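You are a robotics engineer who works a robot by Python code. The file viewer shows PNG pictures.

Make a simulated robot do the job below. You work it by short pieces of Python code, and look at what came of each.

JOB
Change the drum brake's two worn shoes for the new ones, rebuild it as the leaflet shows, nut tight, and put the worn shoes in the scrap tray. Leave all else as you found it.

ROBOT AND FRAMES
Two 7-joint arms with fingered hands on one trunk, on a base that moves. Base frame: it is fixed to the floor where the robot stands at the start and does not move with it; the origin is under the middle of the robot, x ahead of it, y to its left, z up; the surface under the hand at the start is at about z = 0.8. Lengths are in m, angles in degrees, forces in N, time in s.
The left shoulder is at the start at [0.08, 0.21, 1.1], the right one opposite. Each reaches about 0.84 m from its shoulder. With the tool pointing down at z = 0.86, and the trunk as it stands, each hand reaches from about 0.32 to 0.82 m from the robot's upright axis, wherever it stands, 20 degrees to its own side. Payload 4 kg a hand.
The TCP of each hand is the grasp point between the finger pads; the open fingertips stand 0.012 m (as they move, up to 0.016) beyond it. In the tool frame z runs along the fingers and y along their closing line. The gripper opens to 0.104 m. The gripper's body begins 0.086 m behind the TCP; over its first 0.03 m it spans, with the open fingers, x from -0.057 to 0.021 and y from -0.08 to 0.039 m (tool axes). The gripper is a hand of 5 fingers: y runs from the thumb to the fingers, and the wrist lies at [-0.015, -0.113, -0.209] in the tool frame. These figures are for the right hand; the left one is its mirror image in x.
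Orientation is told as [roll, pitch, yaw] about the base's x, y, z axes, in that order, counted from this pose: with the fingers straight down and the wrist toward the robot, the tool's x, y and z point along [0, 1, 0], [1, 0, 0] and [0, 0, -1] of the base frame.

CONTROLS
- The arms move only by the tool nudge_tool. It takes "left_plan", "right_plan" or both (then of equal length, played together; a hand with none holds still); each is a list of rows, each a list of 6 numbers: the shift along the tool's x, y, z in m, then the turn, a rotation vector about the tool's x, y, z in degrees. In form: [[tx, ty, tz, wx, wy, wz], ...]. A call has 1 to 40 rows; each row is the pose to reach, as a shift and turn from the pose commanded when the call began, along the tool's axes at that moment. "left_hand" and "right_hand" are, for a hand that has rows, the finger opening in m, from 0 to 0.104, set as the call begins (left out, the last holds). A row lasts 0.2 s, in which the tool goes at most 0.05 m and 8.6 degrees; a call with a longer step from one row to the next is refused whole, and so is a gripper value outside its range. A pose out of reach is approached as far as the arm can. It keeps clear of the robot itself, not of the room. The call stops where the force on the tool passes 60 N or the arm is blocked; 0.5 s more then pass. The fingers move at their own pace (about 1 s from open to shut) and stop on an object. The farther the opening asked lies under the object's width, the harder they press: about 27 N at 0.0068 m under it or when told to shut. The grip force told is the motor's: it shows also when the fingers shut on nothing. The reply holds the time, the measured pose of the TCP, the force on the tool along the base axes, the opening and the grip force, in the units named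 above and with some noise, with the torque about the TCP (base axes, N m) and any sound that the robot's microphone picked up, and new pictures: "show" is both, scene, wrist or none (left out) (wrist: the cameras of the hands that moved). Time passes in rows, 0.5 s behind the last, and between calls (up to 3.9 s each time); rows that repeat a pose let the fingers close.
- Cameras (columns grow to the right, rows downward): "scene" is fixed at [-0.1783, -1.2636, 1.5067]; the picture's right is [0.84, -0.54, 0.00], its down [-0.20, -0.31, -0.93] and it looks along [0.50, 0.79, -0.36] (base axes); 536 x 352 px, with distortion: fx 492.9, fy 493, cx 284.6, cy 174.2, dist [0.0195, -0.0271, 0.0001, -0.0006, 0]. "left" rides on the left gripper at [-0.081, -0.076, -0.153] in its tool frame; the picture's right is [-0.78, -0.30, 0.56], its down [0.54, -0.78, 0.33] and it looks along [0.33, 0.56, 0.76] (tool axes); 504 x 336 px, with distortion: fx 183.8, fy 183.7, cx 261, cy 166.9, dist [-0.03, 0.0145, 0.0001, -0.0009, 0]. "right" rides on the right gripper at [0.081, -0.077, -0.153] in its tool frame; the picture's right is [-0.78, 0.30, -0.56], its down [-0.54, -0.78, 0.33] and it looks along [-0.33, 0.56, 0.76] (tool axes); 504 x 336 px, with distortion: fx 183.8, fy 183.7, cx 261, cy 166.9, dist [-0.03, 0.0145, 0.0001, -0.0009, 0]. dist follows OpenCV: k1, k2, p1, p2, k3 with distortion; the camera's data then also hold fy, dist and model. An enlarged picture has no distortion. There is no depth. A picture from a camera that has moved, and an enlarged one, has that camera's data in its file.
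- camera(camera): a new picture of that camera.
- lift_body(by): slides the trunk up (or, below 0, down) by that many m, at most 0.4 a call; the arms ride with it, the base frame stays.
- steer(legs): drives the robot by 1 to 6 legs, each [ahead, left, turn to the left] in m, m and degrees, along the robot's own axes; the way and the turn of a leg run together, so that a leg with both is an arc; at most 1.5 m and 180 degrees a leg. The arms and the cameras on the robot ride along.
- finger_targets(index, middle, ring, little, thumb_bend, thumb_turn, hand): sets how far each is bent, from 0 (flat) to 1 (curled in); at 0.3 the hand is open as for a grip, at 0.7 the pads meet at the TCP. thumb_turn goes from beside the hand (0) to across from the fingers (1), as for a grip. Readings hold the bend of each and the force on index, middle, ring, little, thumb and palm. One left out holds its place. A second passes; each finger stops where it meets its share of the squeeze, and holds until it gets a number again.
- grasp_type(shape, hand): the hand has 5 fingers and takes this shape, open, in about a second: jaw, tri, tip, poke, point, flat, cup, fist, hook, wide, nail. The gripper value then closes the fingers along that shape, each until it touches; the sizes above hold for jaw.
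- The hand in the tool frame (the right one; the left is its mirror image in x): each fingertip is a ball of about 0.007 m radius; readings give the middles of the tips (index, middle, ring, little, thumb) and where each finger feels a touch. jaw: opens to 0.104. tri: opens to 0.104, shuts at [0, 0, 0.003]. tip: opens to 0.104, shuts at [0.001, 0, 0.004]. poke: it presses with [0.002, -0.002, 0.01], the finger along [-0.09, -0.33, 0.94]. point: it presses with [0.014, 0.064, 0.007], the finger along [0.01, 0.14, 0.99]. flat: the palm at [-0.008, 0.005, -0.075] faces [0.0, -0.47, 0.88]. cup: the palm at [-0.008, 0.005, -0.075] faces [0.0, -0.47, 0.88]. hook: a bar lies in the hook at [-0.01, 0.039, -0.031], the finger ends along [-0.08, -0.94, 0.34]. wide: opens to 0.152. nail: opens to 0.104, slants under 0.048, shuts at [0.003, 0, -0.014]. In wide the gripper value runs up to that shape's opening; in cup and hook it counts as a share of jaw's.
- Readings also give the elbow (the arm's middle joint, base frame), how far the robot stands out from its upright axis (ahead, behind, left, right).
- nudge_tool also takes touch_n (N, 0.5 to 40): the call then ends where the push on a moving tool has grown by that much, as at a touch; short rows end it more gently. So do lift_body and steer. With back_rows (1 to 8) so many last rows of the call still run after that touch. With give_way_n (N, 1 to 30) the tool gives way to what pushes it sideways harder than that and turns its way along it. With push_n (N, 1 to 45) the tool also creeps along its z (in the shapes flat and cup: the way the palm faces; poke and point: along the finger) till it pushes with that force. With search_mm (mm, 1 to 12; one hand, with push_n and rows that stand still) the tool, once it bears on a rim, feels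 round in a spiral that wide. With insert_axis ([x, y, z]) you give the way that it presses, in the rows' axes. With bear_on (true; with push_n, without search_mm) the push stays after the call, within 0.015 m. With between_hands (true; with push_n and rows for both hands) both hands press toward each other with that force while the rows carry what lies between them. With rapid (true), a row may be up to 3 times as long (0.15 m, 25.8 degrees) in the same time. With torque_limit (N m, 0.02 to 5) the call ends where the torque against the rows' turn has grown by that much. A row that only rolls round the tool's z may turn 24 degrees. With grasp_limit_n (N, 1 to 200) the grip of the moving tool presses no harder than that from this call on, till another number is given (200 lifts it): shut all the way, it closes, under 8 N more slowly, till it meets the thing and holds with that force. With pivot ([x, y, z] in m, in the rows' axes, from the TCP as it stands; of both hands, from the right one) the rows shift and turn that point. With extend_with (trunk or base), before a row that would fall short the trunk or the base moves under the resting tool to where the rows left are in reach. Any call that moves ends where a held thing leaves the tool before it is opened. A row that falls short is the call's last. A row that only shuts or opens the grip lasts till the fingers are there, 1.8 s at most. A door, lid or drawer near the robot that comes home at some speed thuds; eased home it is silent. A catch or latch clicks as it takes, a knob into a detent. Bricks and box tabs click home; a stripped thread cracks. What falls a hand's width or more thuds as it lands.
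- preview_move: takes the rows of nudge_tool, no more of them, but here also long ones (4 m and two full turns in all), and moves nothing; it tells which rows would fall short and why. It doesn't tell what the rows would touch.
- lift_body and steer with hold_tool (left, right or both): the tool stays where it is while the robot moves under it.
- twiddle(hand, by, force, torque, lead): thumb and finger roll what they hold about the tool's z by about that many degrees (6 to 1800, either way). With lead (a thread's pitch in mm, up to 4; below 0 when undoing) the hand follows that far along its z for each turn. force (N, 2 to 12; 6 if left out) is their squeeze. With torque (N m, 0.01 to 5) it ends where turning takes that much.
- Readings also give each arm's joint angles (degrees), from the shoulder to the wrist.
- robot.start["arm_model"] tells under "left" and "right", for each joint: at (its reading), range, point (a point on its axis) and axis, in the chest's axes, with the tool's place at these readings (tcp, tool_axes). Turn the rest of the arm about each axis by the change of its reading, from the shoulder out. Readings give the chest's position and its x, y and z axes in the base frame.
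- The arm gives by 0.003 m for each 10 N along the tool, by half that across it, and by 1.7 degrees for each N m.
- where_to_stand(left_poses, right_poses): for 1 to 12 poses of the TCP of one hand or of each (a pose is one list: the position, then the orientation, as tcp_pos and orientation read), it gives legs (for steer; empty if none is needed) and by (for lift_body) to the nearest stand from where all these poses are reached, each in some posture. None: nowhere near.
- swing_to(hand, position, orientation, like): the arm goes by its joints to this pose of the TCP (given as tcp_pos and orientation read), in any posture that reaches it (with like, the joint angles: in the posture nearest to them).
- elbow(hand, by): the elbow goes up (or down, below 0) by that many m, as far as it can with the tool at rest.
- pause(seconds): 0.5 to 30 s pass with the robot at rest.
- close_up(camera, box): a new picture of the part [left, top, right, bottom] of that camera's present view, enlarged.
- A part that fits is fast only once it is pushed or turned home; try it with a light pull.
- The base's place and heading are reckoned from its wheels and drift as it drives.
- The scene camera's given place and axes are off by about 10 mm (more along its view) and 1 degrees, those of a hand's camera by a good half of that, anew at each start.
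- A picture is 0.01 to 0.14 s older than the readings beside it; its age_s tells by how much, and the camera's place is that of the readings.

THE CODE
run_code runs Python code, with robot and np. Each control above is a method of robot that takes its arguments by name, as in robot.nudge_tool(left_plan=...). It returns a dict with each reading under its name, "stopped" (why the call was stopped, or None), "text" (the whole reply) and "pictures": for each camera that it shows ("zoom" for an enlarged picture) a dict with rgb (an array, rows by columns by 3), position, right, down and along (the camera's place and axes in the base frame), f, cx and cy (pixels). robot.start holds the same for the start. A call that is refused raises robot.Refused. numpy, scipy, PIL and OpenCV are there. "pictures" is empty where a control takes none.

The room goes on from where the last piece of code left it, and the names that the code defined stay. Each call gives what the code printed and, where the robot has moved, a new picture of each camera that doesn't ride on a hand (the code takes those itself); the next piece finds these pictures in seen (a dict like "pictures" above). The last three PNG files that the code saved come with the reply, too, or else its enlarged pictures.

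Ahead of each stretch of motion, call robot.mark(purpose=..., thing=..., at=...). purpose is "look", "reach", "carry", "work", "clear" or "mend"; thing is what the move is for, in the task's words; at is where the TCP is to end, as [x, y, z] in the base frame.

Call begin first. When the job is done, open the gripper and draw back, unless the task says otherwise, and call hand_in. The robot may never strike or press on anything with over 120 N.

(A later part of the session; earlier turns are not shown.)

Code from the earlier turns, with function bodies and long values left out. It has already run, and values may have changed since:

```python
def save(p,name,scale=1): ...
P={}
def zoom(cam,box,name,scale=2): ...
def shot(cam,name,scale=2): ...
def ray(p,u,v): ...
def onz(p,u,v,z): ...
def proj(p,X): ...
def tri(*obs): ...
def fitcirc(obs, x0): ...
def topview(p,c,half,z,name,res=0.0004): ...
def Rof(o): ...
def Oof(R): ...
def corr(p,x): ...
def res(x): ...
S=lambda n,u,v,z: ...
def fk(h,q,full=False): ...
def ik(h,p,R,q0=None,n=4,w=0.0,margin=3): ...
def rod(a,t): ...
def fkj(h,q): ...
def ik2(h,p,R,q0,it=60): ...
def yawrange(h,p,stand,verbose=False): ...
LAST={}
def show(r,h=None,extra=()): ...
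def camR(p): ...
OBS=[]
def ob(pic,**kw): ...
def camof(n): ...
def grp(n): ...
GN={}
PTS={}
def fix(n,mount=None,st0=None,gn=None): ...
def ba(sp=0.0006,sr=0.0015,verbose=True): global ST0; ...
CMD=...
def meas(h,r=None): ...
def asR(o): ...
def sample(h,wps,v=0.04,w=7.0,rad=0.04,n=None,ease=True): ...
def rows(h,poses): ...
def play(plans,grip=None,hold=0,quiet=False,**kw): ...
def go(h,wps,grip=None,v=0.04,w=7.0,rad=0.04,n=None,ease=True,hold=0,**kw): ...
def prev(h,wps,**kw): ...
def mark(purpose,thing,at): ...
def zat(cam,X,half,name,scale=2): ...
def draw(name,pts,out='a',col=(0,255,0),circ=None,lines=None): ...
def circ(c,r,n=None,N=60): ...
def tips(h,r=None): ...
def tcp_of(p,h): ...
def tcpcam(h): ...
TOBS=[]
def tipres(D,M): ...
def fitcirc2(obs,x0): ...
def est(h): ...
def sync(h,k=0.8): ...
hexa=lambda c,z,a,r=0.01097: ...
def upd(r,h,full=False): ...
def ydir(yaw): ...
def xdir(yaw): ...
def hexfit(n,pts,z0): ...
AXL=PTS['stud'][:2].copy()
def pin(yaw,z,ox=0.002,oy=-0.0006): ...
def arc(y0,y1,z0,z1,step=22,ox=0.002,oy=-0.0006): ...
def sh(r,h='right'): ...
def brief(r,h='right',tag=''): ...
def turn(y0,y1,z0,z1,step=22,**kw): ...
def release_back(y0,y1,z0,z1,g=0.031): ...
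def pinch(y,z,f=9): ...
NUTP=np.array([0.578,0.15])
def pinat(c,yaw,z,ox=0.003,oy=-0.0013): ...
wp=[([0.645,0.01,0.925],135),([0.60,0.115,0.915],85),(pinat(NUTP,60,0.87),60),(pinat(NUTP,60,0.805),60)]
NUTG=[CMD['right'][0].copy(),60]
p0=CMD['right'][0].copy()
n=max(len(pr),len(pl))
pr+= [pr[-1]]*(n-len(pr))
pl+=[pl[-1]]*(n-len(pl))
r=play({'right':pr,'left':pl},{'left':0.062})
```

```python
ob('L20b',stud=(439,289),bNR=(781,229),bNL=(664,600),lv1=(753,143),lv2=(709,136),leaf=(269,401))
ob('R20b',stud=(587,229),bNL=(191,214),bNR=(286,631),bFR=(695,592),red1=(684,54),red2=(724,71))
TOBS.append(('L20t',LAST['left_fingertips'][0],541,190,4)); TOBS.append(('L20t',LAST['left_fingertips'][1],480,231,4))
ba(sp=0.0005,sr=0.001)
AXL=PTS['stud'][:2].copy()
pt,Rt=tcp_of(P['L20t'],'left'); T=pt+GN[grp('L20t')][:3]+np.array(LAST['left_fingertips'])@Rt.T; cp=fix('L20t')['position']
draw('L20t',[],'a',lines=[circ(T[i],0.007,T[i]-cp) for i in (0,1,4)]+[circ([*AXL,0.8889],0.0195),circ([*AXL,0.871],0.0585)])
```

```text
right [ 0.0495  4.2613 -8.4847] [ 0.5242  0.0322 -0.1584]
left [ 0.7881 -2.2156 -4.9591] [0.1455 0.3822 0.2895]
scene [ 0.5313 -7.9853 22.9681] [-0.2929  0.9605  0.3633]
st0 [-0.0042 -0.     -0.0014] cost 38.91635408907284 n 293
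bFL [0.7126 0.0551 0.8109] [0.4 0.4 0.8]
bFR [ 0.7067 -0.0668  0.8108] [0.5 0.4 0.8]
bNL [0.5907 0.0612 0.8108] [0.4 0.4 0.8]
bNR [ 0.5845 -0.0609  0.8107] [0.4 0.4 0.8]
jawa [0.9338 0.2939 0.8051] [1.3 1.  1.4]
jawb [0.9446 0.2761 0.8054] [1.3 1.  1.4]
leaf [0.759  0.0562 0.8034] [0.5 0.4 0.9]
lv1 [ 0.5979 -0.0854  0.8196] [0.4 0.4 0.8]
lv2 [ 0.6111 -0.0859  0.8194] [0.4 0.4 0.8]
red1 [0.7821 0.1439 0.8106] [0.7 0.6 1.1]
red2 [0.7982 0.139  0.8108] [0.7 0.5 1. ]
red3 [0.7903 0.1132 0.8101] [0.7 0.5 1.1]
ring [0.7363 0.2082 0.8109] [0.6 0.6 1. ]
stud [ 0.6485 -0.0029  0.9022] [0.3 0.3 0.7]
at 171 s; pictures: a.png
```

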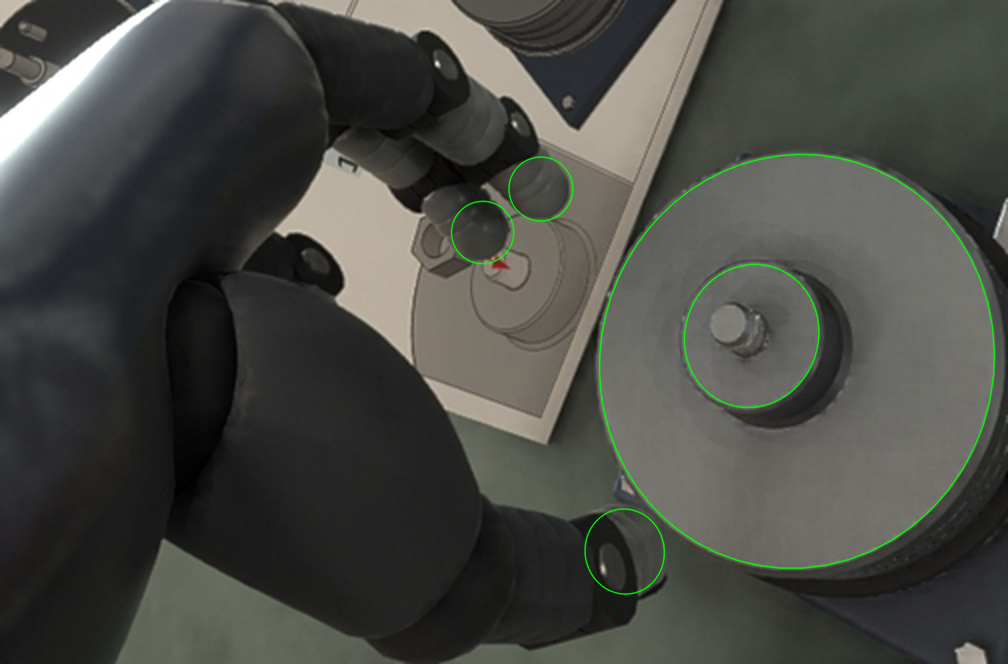

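```python
g=np.r_[AXL,0.8845]-0.001*ydir(-45)
r=go('left',[(g+[0,0,0.045],-45),(g,-45)],v=0.025,rad=0.02); sync('left',0.6)
r=play({'left':[(g,Rof([0,0,-45]))]},{'left':0.0},hold=3,grasp_limit_n=22); sh(r,'left'); print(r['left_fingertips'],est('left')[0])
zoom('left',[205,140,305,250],'L21t'); zat('right',[0.65,0,0.87],60,'R21b')
```

```text
t 172.1 stopped: None
  left pos [0.6492, -0.0011, 0.8852] ori [0.0, -0.3, -44.8] F [-0.2, 0.4, -0.5] M [0.02, -0.01, 0.01] gap 0.0615 grip 0.0 ff [0.0, 0.1, 0.1, 0.1, 0.0, 0.0]
  + left joints allow a turn about the tool's z of [140.0, -120.0]
    meas-cmd mm [1.4 1.1 0.7] deg [-0.21 -0.21  0.2 ] q [12.5, 74.3, -78.2, 99.9, 52.6, -74.8, 39.6] chest z 1.1037
  est left [ 0.6499 -0.0029  0.884 ] [ -0.    -0.18 -44.78]
t 173.4 stopped: None
  left pos [0.6469, -0.0022, 0.8855] ori [0.0, -0.4, -44.8] F [0.4, -0.8, 0.0] M [0.03, -0.03, 0.03] gap 0.0351 grip 14.0 ff [1.4, 0.9, 0.0, 0.1, 1.6, 0.1]
  + left_mean force [0.29, -0.56, 0.18]
  + left_touch [[-0.0072, 0.0198, 0.0033], [0.007, 0.0209, 0.0033], None, None, [0.0004, -0.0204, 0.0027]]
  + right_mean force [-0.07, 0.02, -0.16]
  + left joints allow a turn about the tool's z of [150.0, -120.0]
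    meas-cmd mm [-0.9 -0.   1. ] deg [-0.28 -0.28  0.2 ] q [12.6, 74.3, -78.1, 100.3, 52.5, -75.0, 39.8] chest z 1.1038
    tips [-0.009, 0.0254, 0.0042] [0.0001, -0.0274, 0.0032] touch [[-0.0072, 0.0198, 0.0033], [0.007, 0.0209, 0.0033], None, None, [0.0004, -0.0204, 0.0027]] meanF [0.29, -0.56, 0.18]
[[-0.009, 0.0254, 0.0042], [0.0089, 0.0264, 0.0041], [0.0249, -0.0077, -0.0553], [0.0354, -0.0075, -0.0624], [0.0001, -0.0274, 0.0032]] [ 0.6484 -0.0025  0.8851]
at 173 s; pictures: scene, L21t.png, R21b.png
```

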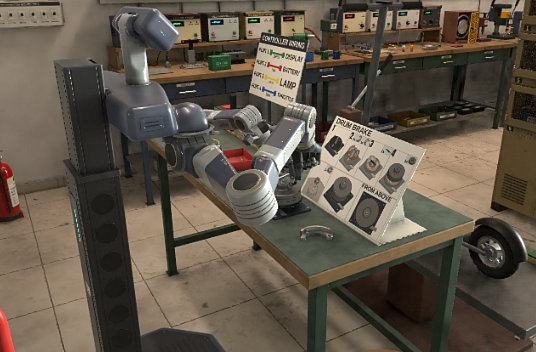

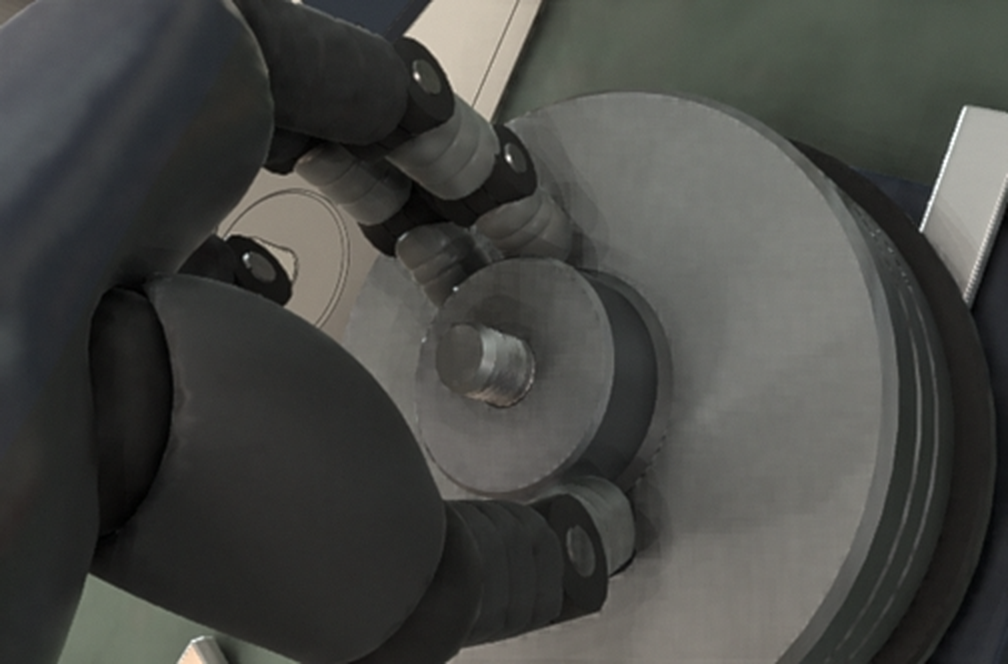

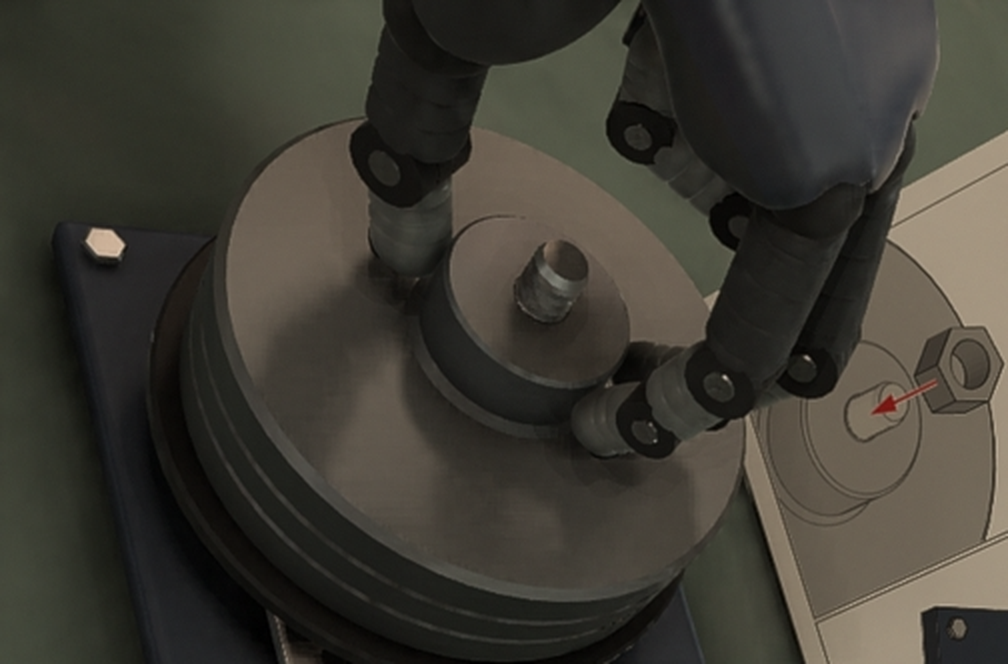

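```python
DG=[CMD['left'][0].copy(),CMD['left'][1].copy()]
mark('work','drum',DG[0]+[0,0,0.085])
r=go('left',[(DG[0]+[0,0,0.036],None)],v=0.005,touch_n=22); sh(r,'left'); print(r['left_fingertips'],est('left')[0])
zoom('left',[205,140,305,250],'L22t'); zat('right',[0.65,0,0.87],75,'R22b')
```

```text
t 175.7 stopped: None
  left pos [0.6472, -0.0015, 0.9194] ori [0.1, 0.0, -45.3] F [-0.1, -2.0, -5.6] M [-0.02, 0.0, 0.0] gap 0.0306 grip 22.5 ff [10.8, 10.8, 0.0, 0.0, 19.7, 0.1]
  + left_touch [[-0.0081, 0.0195, 0.0035], [0.0076, 0.0201, 0.0036], None, None, [-0.0002, -0.0201, 0.0035]]
  + left joints allow a turn about the tool's z of [140.0, -140.0]
    meas-cmd mm [-0.6  0.7 -1.1] deg [ 0.07 -0.07 -0.3 ] q [11.6, 77.9, -73.7, 99.9, 57.1, -78.7, 38.5] chest z 1.1038
    tips [-0.0086, 0.0228, 0.0038] [-0.0011, -0.0254, 0.0027] touch [[-0.0081, 0.0195, 0.0035], [0.0076, 0.0201, 0.0036], None, None, [-0.0002, -0.0201, 0.0035]] meanF None
[[-0.0086, 0.0228, 0.0038], [0.0086, 0.0237, 0.0036], [0.025, -0.0037, -0.0661], [0.037, -0.006, -0.0699], [-0.0011, -0.0254, 0.0027]] [ 0.6482 -0.0023  0.919 ]
at 176 s; pictures: scene, L22t.png, R22b.png
```

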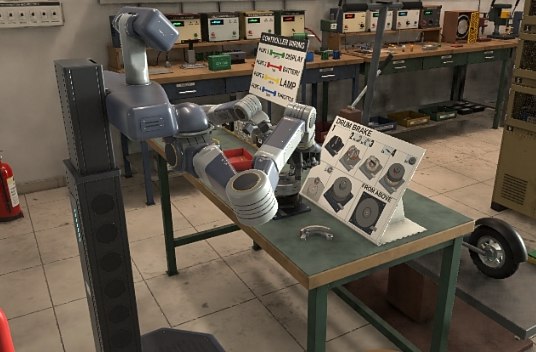

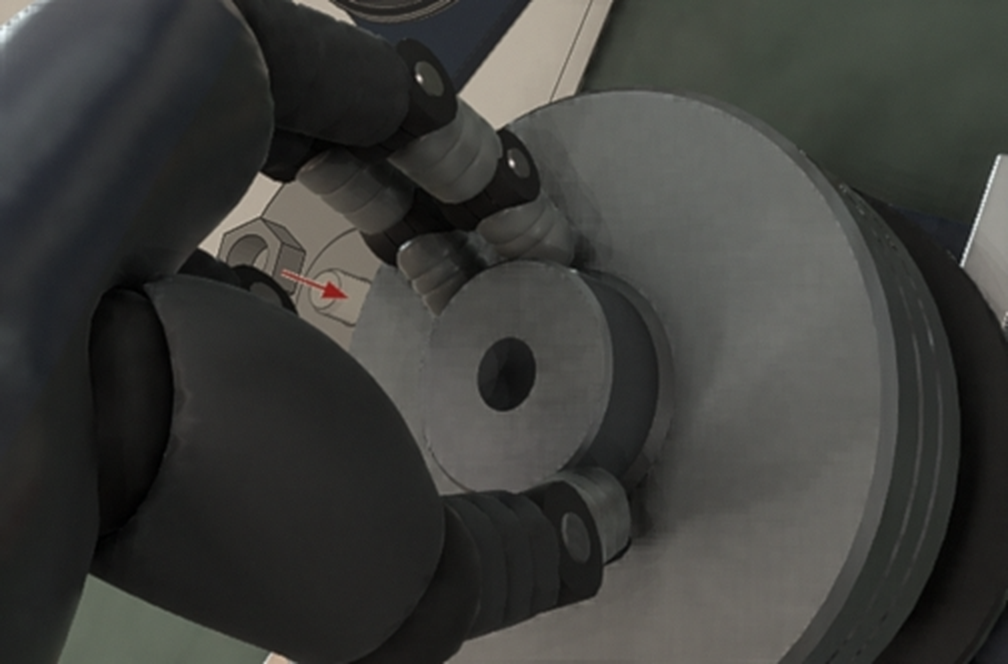

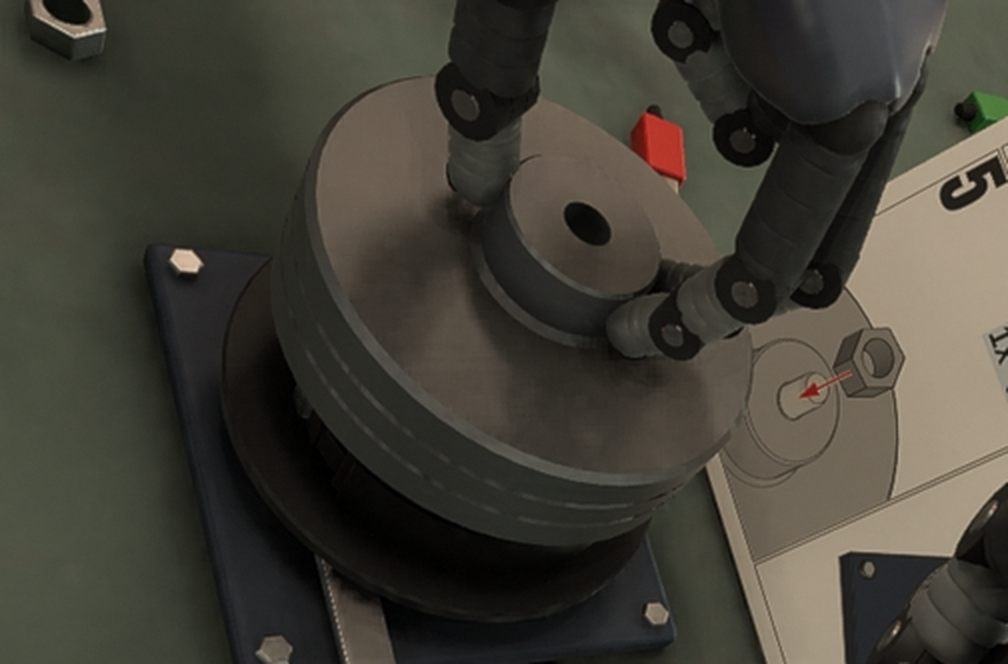

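```python
DRP=np.array([0.62,0.272])
mark('carry','drum',[*DRP,0.849])
r=go('left',[(DG[0]+[0,0,0.10],None),([0.635,0.14,0.975],-38),([*DRP,0.92],-30),([*DRP,0.862],-30)],v=0.035,rad=0.02); sh(r,'left')
r=go('left',[([*DRP,0.84],-30)],v=0.003,ease=False,touch_n=4); sh(r,'left'); sync('left',1)
zat('right',[0.648,0,0.85],55,'R23b'); zoom('left',[205,140,305,250],'L23t')
```

```text
t 179.4 stopped: None
  left pos [0.6199, 0.2731, 0.8625] ori [0.3, 0.2, -30.1] F [0.3, 0.7, -6.3] M [-0.01, 0.01, 0.0] gap 0.0307 grip 21.8 ff [10.1, 11.1, 0.1, 0.1, 20.0, 0.1]
  + left_touch [[-0.0082, 0.019, 0.0041], [0.0081, 0.02, 0.0038], None, None, [0.0001, -0.0217, 0.0035]]
  + left joints allow a turn about the tool's z of [200.0, -130.0]
    meas-cmd mm [-0.1  1.1  0.5] deg [ 0.36  0.02 -0.1 ] q [71.7, 56.2, -79.8, 124.4, 56.7, -79.9, 12.5] chest z 1.104
    tips [-0.0086, 0.0228, 0.0038] [-0.0008, -0.0248, 0.0026] touch [[-0.0082, 0.019, 0.0041], [0.0081, 0.02, 0.0038], None, None, [0.0001, -0.0217, 0.0035]] meanF None
t 181.4 stopped: stopped in row 7 (left hand): the force on the tool changed by as much as was asked; the commanded pose now lies on the row's line, as far along as the tool got
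  left pos [0.6207, 0.2737, 0.8491] ori [0.1, -0.1, -30.1] F [1.2, 0.2, -3.6] M [0.01, 0.01, 0.03] gap 0.0307 grip 22.1 ff [10.1, 11.4, 0.1, 0.1, 20.1, 0.0]
  + left_touch [[-0.0081, 0.0182, 0.0043], [0.0078, 0.0205, 0.0041], None, None, [0.0003, -0.0215, 0.0026]]
  + left joints allow a turn about the tool's z of [200.0, -60.0]
  + stopped in row 7 (left hand) the force on the tool changed by as much as was asked; the commanded pose now lies on the row's line, as far along as the tool got
    meas-cmd mm [0. 0. 0.] deg [ 0.04 -0.14 -0.1 ] q [73.6, 53.8, -82.9, 124.0, 54.0, -77.9, 10.9] chest z 1.104
    tips [-0.0086, 0.0228, 0.0038] [-0.0008, -0.0248, 0.0026] touch [[-0.0081, 0.0182, 0.0043], [0.0078, 0.0205, 0.0041], None, None, [0.0003, -0.0215, 0.0026]] meanF None
  est left [0.6204 0.2725 0.8478] [  0.12  -0.11 -30.02]
at 181 s; pictures: scene, R23b.png, L23t.png
```

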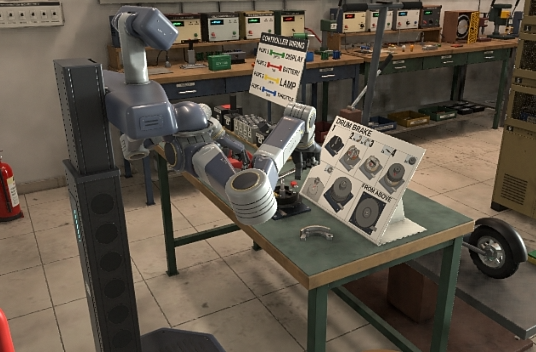

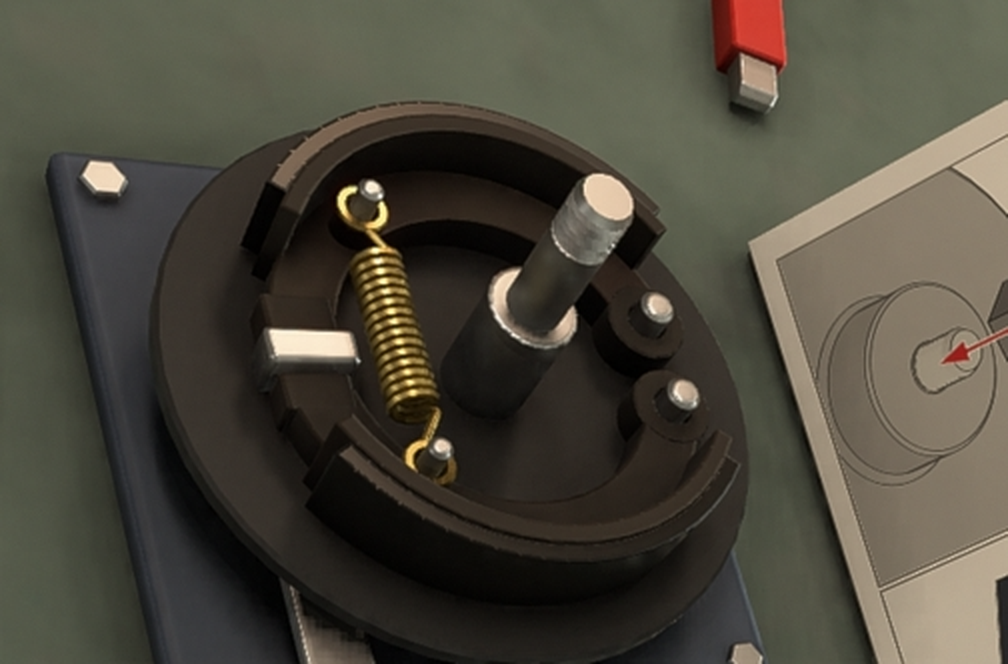

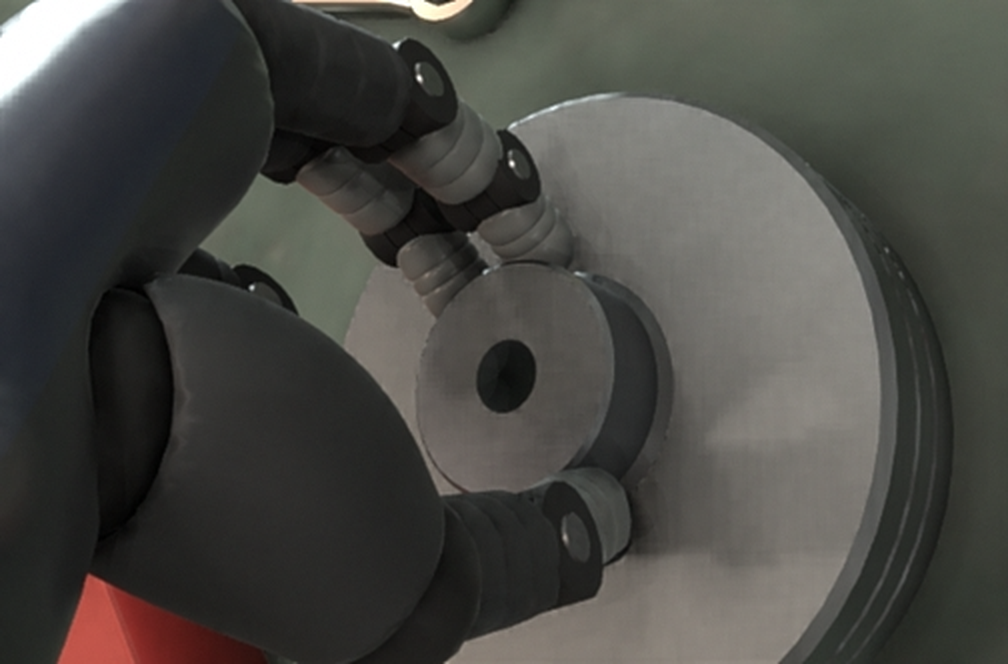

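```python
DRG=[CMD['left'][0].copy()-[0,0,0.001],-30]
p0=CMD['left'][0].copy()
mark('clear','drum',[0.65,0.18,0.96])
r=play({'left':[(p0-[0,0,0.0008],CMD['left'][1])]*2},{'left':0.062})
r=go('left',[(p0+[0,0,0.05],None),([0.65,0.18,0.96],-80)],grip=0.04,rad=0.02); sync('left'); print(r['left_fingertips'])
zat('left',[0.648,0,0.85],55,'L24b'); zat('right',[0.63,0,0.855],36,'R24s');zat('left',[0.63,0,0.855],36,'L24s')
```

```text
t 182.9 stopped: None
  left pos [0.621, 0.2723, 0.8473] ori [0.1, -0.2, -30.1] F [0.8, 0.1, 0.4] M [-0.02, -0.02, 0.0] gap 0.0635 grip 0.0 ff [0.0, 0.0, 0.1, 0.1, 0.0, 0.0]
  + left joints allow a turn about the tool's z of [200.0, -60.0]
    meas-cmd mm [ 0.6 -0.2  0.3] deg [-0.06 -0.07 -0.08] q [73.7, 53.6, -83.1, 124.0, 53.8, -77.7, 10.8] chest z 1.104
t 185.7 stopped: None
  left pos [0.6487, 0.1795, 0.9609] ori [0.1, 0.2, -79.9] F [-1.0, -0.1, 1.0] M [0.0, 0.02, -0.01] gap 0.0385 grip 0.0 ff [0.0, 0.1, 0.0, 0.1, 0.0, 0.1]
  + left joints allow a turn about the tool's z of [130.0, -180.0]
    meas-cmd mm [-1.3 -0.5  0.9] deg [ 0.21 -0.06  0.1 ] q [41.7, 74.4, -60.8, 99.1, 94.5, -87.5, -25.6] chest z 1.1043
  est left [0.6497 0.1797 0.9595] [  0.04   0.21 -79.9 ]
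[[-0.0091, 0.0269, 0.0045], [0.0074, 0.0273, 0.0032], [0.0255, -0.0068, -0.0548], [0.0362, -0.0078, -0.0607], [-0.0001, -0.0285, 0.0026]]
at 186 s; pictures: scene, L24b.png, R24s.png, L24s.png
```

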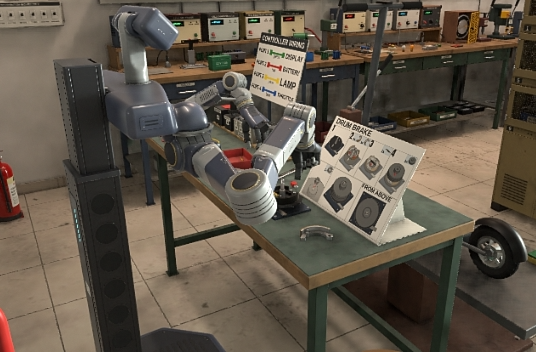

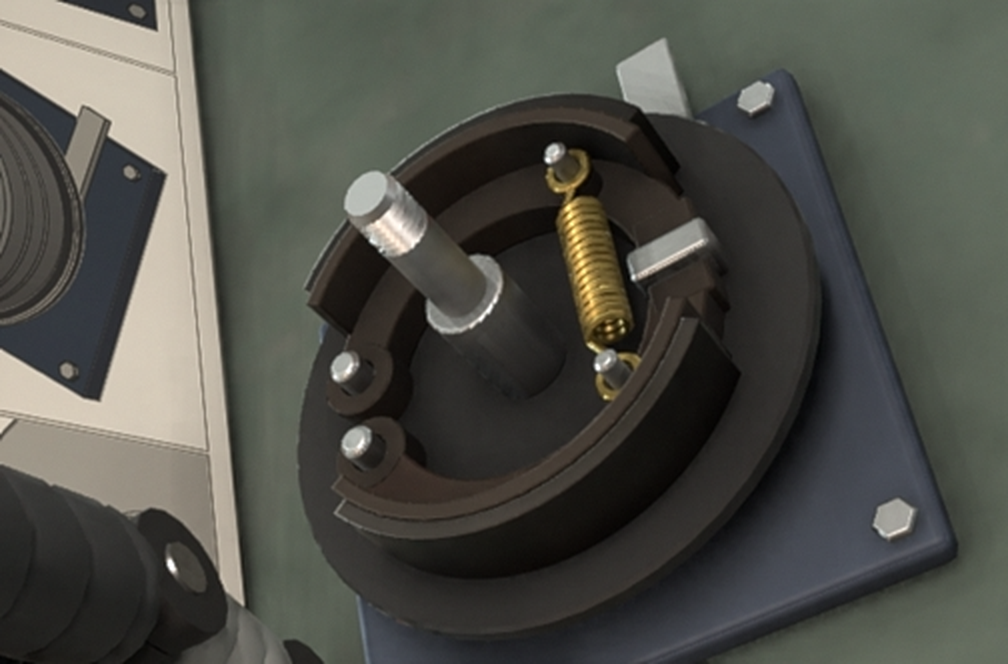

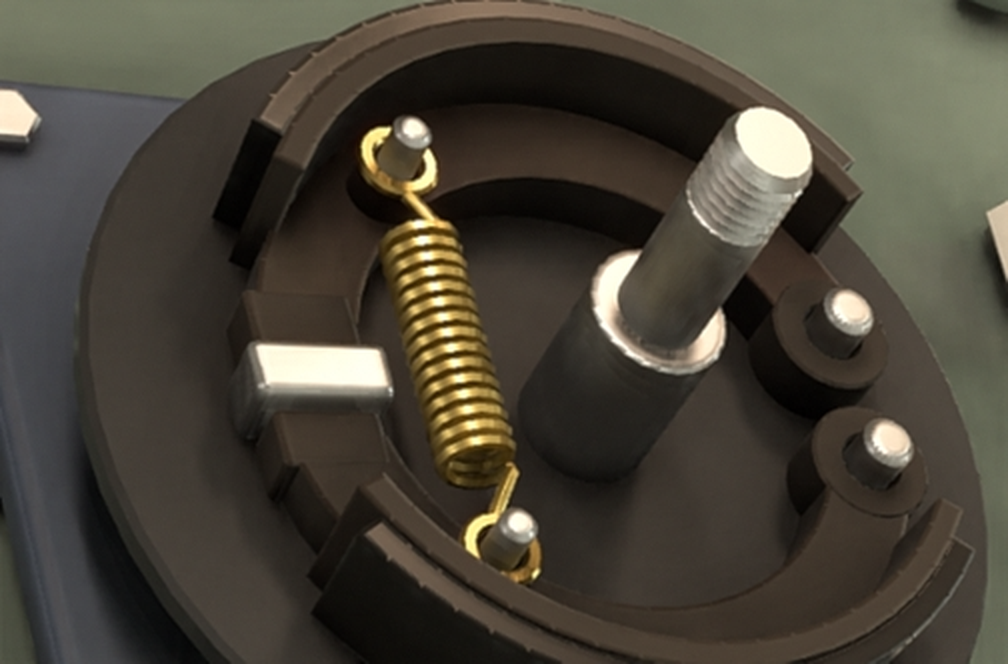

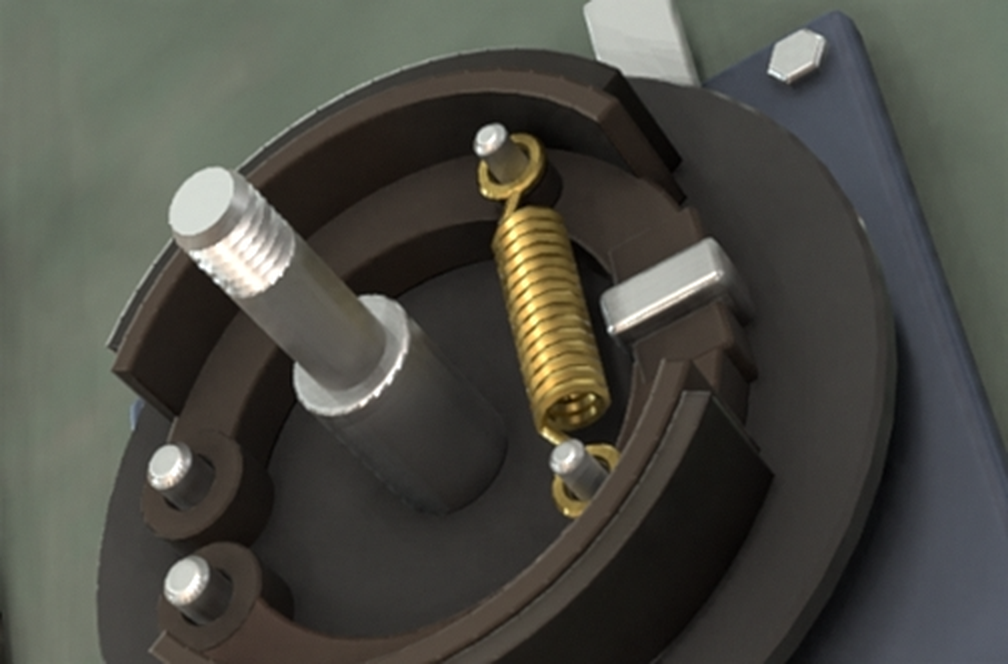

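```python
ob('L24b',stud=(366,193),bNR=(756,97),bNL=(895,518),lv1=(665,38),lv2=(617,65))
ob('L24s',stud=(202,201),pegR=(490,137),pegL=(566,456),ancR=(166,464),ancL=(185,580),rimLtoe=(666,361),linLtoe=(709,393),rimRtoe=(601,121),rimReye=(112,371),eyeSR=(510,168))
ob('R24s',stud=(773,143),pegL=(412,131),pegR=(518,524),ancL=(850,309),ancR=(890,440),rimLtoe=(304,171),linLtoe=(251,120),rimRtoe=(385,474),rimReye=(944,502))
ba(sp=0.0005,sr=0.001)
AXL=PTS['stud'][:2].copy()
T2=lambda a,b: tri((fix('L24s'),*a),(fix('R24s'),*b))
print('cam top corners',T2((602,295),(383,347)),T2((712,238),(258,387)),T2((614,328),(383,348)),T2((726,278),(250,343)))
print('shoulder',fitcirc2([('L24s',[(296,375),(310,405),(340,415),(385,390),(408,335),(385,297)]),('R24s',[(592,295),(610,260),(610,340),(680,373),(724,340)])],[.648,0,.866,.01]))
print('back plate',fitcirc2([('L24b',[(300,450),(340,570),(490,632),(700,540),(808,290),(770,160),(690,118)]),('R23b',[(160,300),(200,195),(205,470),(400,620),(740,540),(745,440),(700,310)])],[.648,0,.83,.066]))
print('anchor eye L',fitcirc2([('R24s',[(773,320),(795,368),(840,390),(886,350)]),('L24s',[(262,580),(240,548),(200,546)])],[.68,0.01,.845,.009]))
print('anchor eye R',fitcirc2([('R24s',[(812,450),(855,409),(927,480),(890,517),(830,492)]),('L24s',[(243,470),(215,432),(142,510),(175,541),(220,522)])],[.68,-0.01,.845,.009]))
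print('spring eye L',fitcirc2([('R24s',[(359,155),(380,128),(437,172),(405,196),(375,186)]),('L24s',[(553,495),(575,517),(600,446),(619,455)])],[.625,0.03,.85,.005]))
print('spring eye R',fitcirc2([('R24s',[(461,540),(485,514),(541,560),(525,584)]),('L24s',[(478,180),(500,198),(543,160),(525,135),(530,185)])],[.625,-0.03,.85,.005]))
```

```text
right [-0.148   4.0613 -8.5446] [ 0.4669  0.0976 -0.1164]
left [ 0.6181 -2.3222 -4.5713] [0.1638 0.4335 0.3211]
scene [-1.7663 -8.7071 24.0819] [-0.3197  1.042   0.3895]
st0 [-0.0044  0.0003 -0.0015] cost 57.952924684625415 n 351
ancL [0.6882 0.0064 0.8508] [0.4 0.4 0.7]
ancR [ 0.6871 -0.0155  0.8509] [0.4 0.4 0.7]
bFL [0.7127 0.0551 0.8109] [0.4 0.4 0.7]
bFR [ 0.7066 -0.0668  0.8109] [0.5 0.4 0.7]
bNL [0.5908 0.0613 0.8109] [0.3 0.3 0.7]
bNR [ 0.5844 -0.0608  0.8108] [0.3 0.3 0.7]
jawa [0.9342 0.2935 0.8048] [1.2 0.9 1.3]
jawb [0.945  0.2757 0.8051] [1.2 0.9 1.3]
leaf [0.759  0.0561 0.8033] [0.5 0.4 0.9]
linLtoe [0.6051 0.0289 0.8574] [0.4 0.4 0.7]
lv1 [ 0.5978 -0.0853  0.8196] [0.4 0.4 0.8]
lv2 [ 0.6109 -0.0858  0.8196] [0.3 0.3 0.8]
pegL [0.6252 0.0276 0.8587] [0.3 0.3 0.7]
pegR [ 0.6219 -0.0303  0.8589] [0.3 0.3 0.7]
red1 [0.7823 0.1437 0.8104] [0.7 0.5 1.1]
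red2 [0.7984 0.1388 0.8107] [0.6 0.5 1. ]
red3 [0.7904 0.113  0.8099] [0.6 0.5 1. ]
rimLtoe [0.6091 0.0211 0.8581] [0.3 0.4 0.7]
rimReye [ 0.6877 -0.0299  0.8586] [0.6 0.4 0.8]
rimRtoe [ 0.6069 -0.0223  0.8583] [0.4 0.4 0.7]
ring [0.7366 0.2081 0.8107] [0.6 0.5 1. ]
stud [ 0.6485 -0.0028  0.902 ] [0.3 0.3 0.6]
  big L24s [('rimRtoe', array([-3. ,  0.3])), ('rimReye', array([ 7.6, -0.1]))]
  big R24s [('rimReye', array([ 4.8, -0.6]))]
cam top corners (array([ 0.6155, -0.0002,  0.8515]), [0.0001, 0.0001]) (array([ 0.5998, -0.0033,  0.847 ]), [0.0002, 0.0002]) (array([0.6169, 0.0021, 0.8473]), [0.0004, 0.0004]) (array([0.6004, 0.0035, 0.8463]), [0.0002, 0.0002])
shoulder (array([ 0.6486, -0.0027,  0.8639,  0.0092]), np.float64(0.0003314713845969843))
back plate (array([ 0.648 , -0.0016,  0.8345,  0.0651]), np.float64(0.0016381385271809212))
anchor eye L (array([0.6881, 0.0059, 0.844 , 0.0093]), np.float64(0.000569700433298374))
anchor eye R (array([ 0.6871, -0.0153,  0.8439,  0.0094]), np.float64(0.0003981271207351006))
spring eye L (array([0.6253, 0.0276, 0.8517, 0.0053]), np.float64(0.0003110230779116256))
spring eye R (array([ 0.6222, -0.0302,  0.8518,  0.0053]), np.float64(0.00018102153245400793))
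at 186 s; pictures: none, as the robot has not moved
```

```python
OBS[:]=[o for o in OBS if o[1] not in('rimReye',)]
BY=np.degrees(np.arctan2(*(PTS['bFL']+PTS['bFR']-PTS['bNL']-PTS['bNR'])[[1,0]])); print('brake yaw',BY)
EX,EY=ydir(BY),xdir(BY)
def B(x,y,z): return np.r_[AXL,0]+x*EX+y*EY+[0,0,z]
def toB(X): d=np.array(X)-np.r_[AXL,0]; return np.array([d@EX,d@EY,d[2]])
for k in('ancL','ancR','pegL','pegR','rimLtoe','rimRtoe','linLtoe'): b=toB(PTS[k]); print(k,b*1000,np.hypot(*b[:2])*1000,np.degrees(np.arctan2(b[1],b[0])))
def barc(r,a0,a1,z): return [B(r*np.cos(a),r*np.sin(a),z) for a in np.radians(np.linspace(a0,a1,40))]
def box(x0,x1,y0,y1,z): return [B(x0,y0,z),B(x1,y0,z),B(x1,y1,z),B(x0,y1,z),B(x0,y0,z)]
L=[circ(B(-0.025,y,0.8515),0.0045,EY) for y in(-0.0165,0,0.0165)]+[barc(r,s*31,s*151,0.8583) for r in(0.046,0.05) for s in(1,-1)]+[box(-0.049,-0.031,-0.0035,0.0035,0.848)]+[box(-0.048,-0.032,s*0.004,s*0.012,0.844) for s in(1,-1)]+[barc(0.034,s*31,s*160,0.8415) for s in(1,-1)]
draw('R24s',[],'a',lines=L); draw('L24s',[],'b',lines=L)
```

```text
brake yaw -2.8778839413312607
ancL [ 39.1352  11.181  850.755 ] 40.70106672062623 15.944755168018073
ancR [ 39.1241 -10.8248 850.9414] 40.59401301955967 -15.46567884550744
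pegL [-24.8354  29.1626 858.7224] 38.30474276438688 130.41836877995712
pegR [-25.1649 -28.8314 858.9123] 38.269084586828455 -131.1154309952645
rimLtoe [-40.5388  21.8987 858.1166] 46.07544657543367 151.62249195916942
rimRtoe [-40.5465 -21.5941 858.3352] 45.938256173190894 -151.96134157721602
linLtoe [-44.972   29.4602 857.4204] 53.76229740323336 146.7720157448728
at 186 s; pictures: a.png, b.png
```

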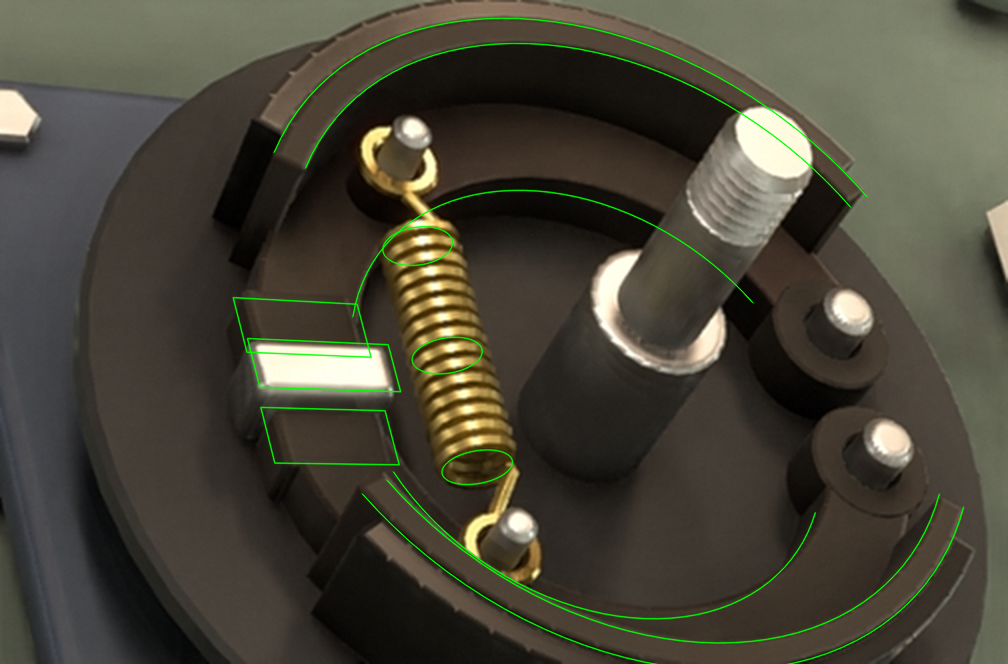

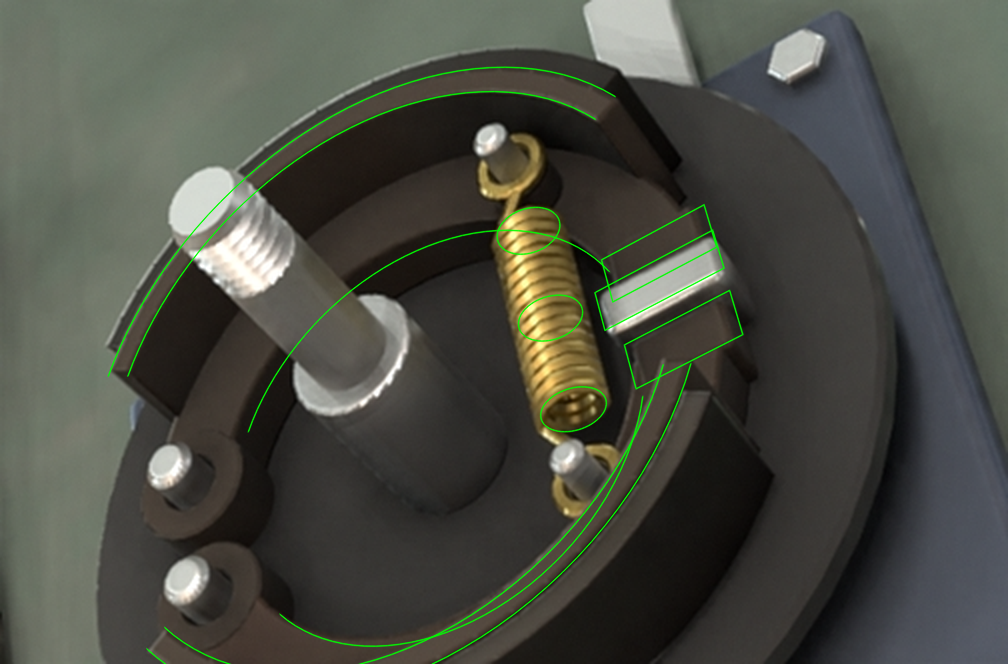

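```python
mark('reach','spring',B(-0.025,-0.0125,0.857))
r=robot.grasp_type(shape='tip',hand='right'); upd(r,'right')
wp=[(B(-0.028,-0.05,0.95),5),(B(-0.025,-0.0125,0.92),-8)]
prev('right',wp)
r=go('right',wp,grip=0.013,rad=0.02,v=0.03); print(r['right_fingertips'],r['right_bend']); sync('right')
TIPR=dict(LAST)
zoom('right',[215,150,305,250],'R25t'); zat('left',B(-0.02,-0.0125,0.94),60,'L25h'); zat('scene',B(-0.02,-0.0125,0.915),28,'S25h')
```

```text
t 186.6 stopped: None
  right pos [0.6013, -0.1676, 0.9758] ori [0.0, -0.3, 45.0] F [0.3, -1.1, -0.4] M [-0.01, -0.01, -0.01] gap 0.0961 grip 0.1 ff [0.1, 0.0, 0.1, 0.1, 0.1, 0.1]
10 rows: every row is in reach
right fingertips at the last pose, as now bent (base frame): [[0.681, -0.021, 0.918], [0.618, -0.022, 0.967], [0.613, -0.037, 0.975], [0.61, -0.048, 0.981], [0.565, -0.004, 0.918]]
t 190.0 stopped: None
  right pos [0.6234, -0.0129, 0.9198] ori [-0.2, -0.2, -7.8] F [0.7, 0.2, -0.6] M [0.03, 0.01, -0.02] gap 0.0129 grip 0.0 ff [0.0, 0.0, 0.1, 0.1, 0.1, 0.1]
  + right joints allow a turn about the tool's z of [90.0, -240.0]
    meas-cmd mm [ 0.5  1.1 -0.2] deg [-0.23 -0.17  0.2 ] q [36.0, 99.5, -88.3, 124.4, 61.7, -90.6, 97.0] chest z 1.1063
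[[0.0006, 0.013, 0.0035], [-0.0095, -0.004, -0.0472], [-0.0243, -0.0075, -0.0554], [-0.0364, -0.008, -0.0614], [0.0, -0.0147, 0.0032]] [0.65, 0.93, 0.95, 0.96, 0.65, 1.0]
  est right [ 0.6228 -0.0129  0.92  ] [-0.22 -0.15 -7.85]
at 190 s; pictures: scene, R25t.png, L25h.png, S25h.png
```

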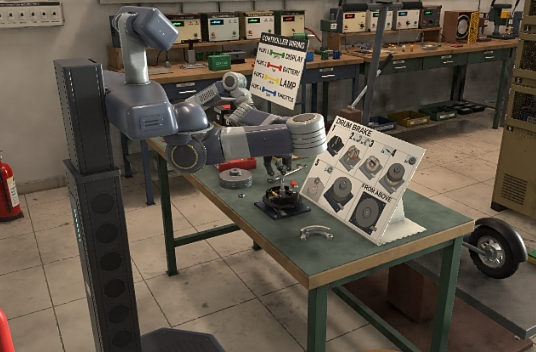

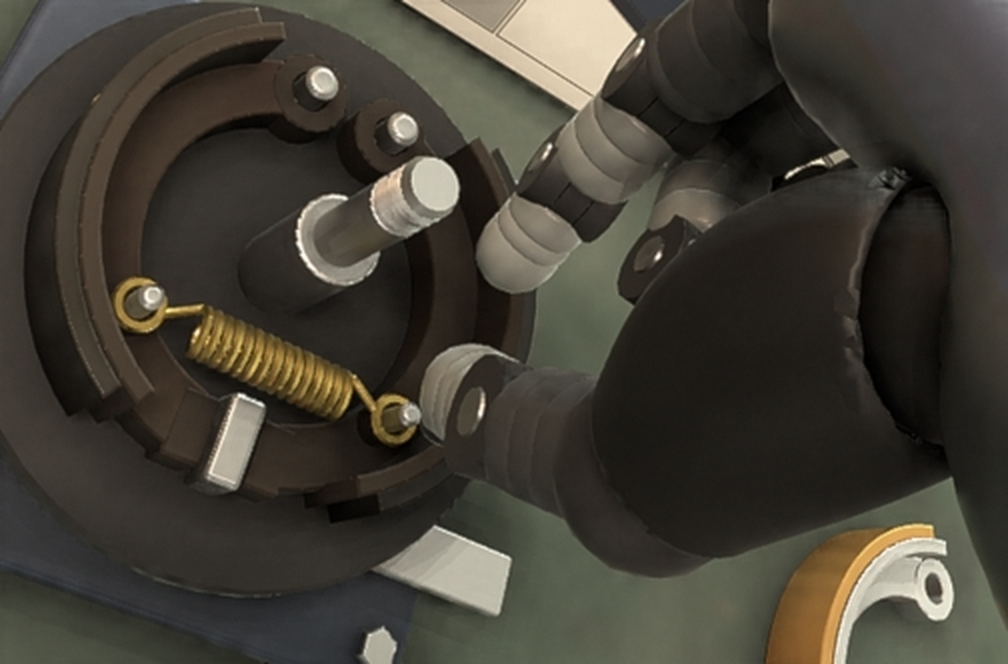

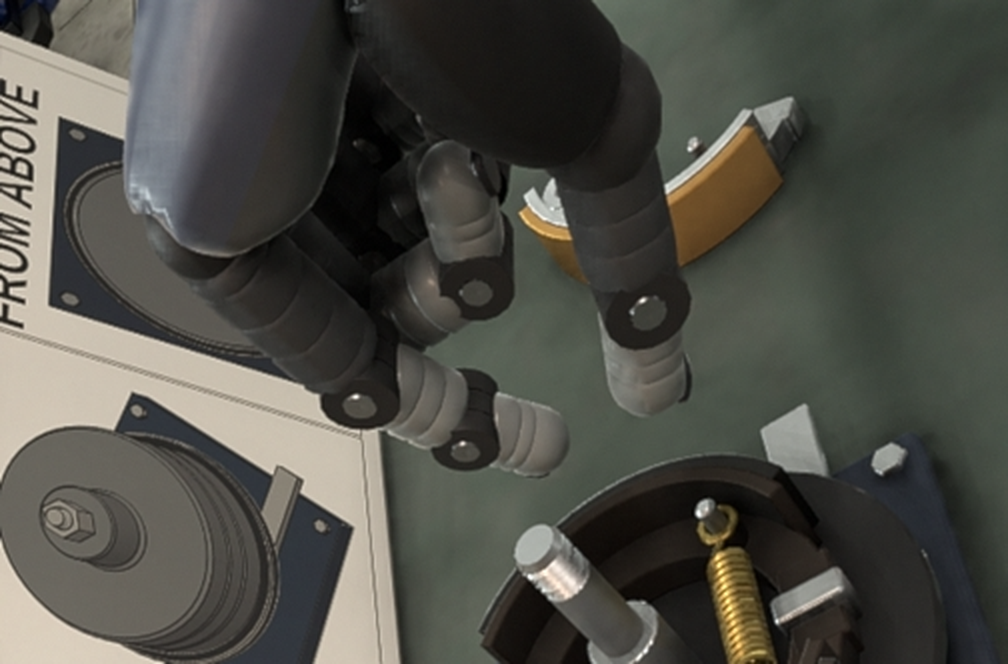

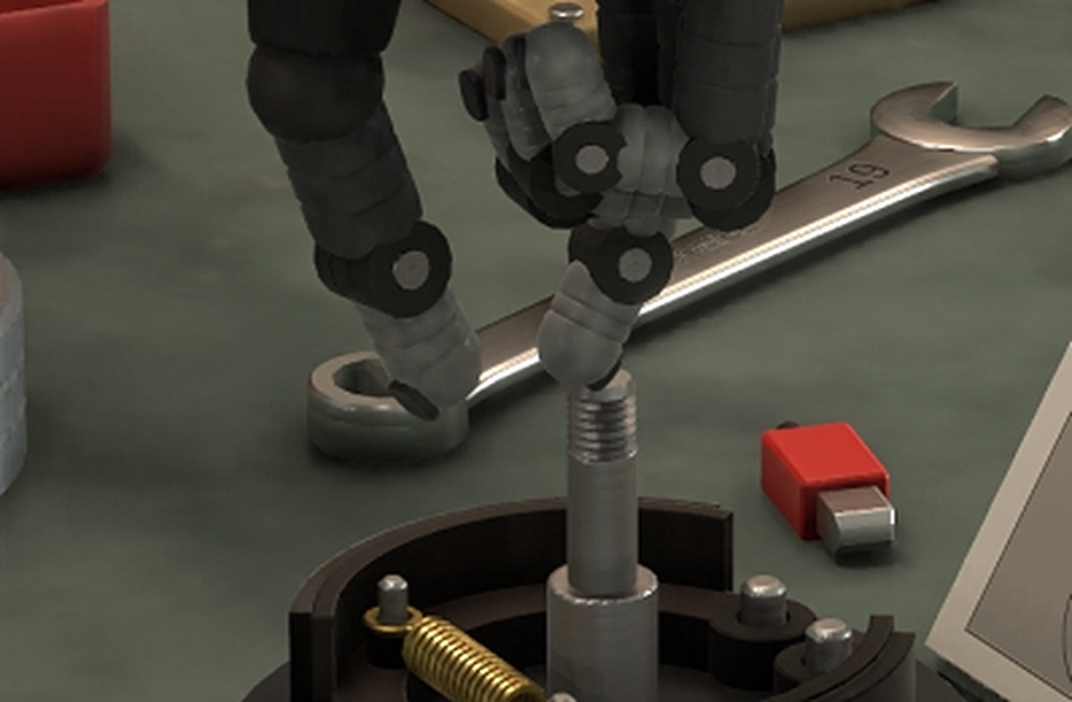

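```python
ob('R25t',stud=(434,186),ancL=(322,82),ancR=(402,127),pegL=(151,297),pegR=(410,413),lv1=(503,617),lv2=(511,560),bNR=(379,646))
ob('L25h',stud=(537,547),pegR=(705,508),bNR=(889,459),lv1=(807,404),lv2=(761,428))
ob('S25h',pegL=(392,581),ancL=(763,584),ancR=(829,628),ring=(388,374)); OBS.pop()
ba(sp=0.0005,sr=0.001,verbose=False); AXL=PTS['stud'][:2].copy(); print(PTS['stud'])
pt,Rt=tcp_of(P['R25t'],'right'); pt=pt+GN[grp('R25t')][:3]; print(pt,toB(pt)*1000)
for nm,a,b in(('iDIP',(543,157),(465,451)),('iPIP',(633,53),(359,406)),('tIP',(470,410),(647,312)),('mDIP',(652,255),(475,292)),('itip',(518,254),(535,443)),('ttip',(468,392),(646,377))):
    X,e=tri((fix('R25t'),*a),(fix('L25h'),*b)); print(nm,(Rt.T@(X-pt)*1000).round(1),e)
def ontool(n,u,v,ax,val,pt=pt,Rt=Rt):
    o,d=ray(fix(n),u,v); o=Rt.T@(o-pt); d=Rt.T@d; return (o+d*(val-o[ax])/d[ax])*1000
print(ontool('S25h',635,265,0,-0.007),ontool('S25h',411,268,0,-0.009),ontool('S25h',581,348,0,0),ontool('S25h',432,365,0,0))
print('little PIP',ontool('S25h',717,173,0,-0.05),'DIP',ontool('S25h',592,159,0,-0.047))
print('px per mm',2*P['S25h']['f']/1600)
```

```text
[ 0.6485 -0.0028  0.902 ]
[ 0.6231 -0.0127  0.9202] [-24.7948 -11.1959 920.208 ]
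iDIP [ 7.8 23.4 -8. ] [0.0, 0.0]
iPIP [ 11.4  31.3 -32.3] [0.0001, 0.0001]
tIP [  9.6 -24.2 -16.5] [0.0002, 0.0002]
mDIP [ -3.4   4.7 -29.6] [0.0002, 0.0002]
itip [-1.2 14.7  6.6] [0.0005, 0.0005]
ttip [  0.6 -13.3   3.8] [0.0001, 0.0001]
[-7.     20.2912 -9.8305] [ -9.     -21.6084 -17.2489] [ 0.     13.5287  6.4293] [  0.     -13.9664   4.6058]
little PIP [-50.     14.429 -41.907] DIP [-47.      -6.5025 -46.812 ]
px per mm 5.874750000000001
at 190 s; pictures: none, as the robot has not moved
```

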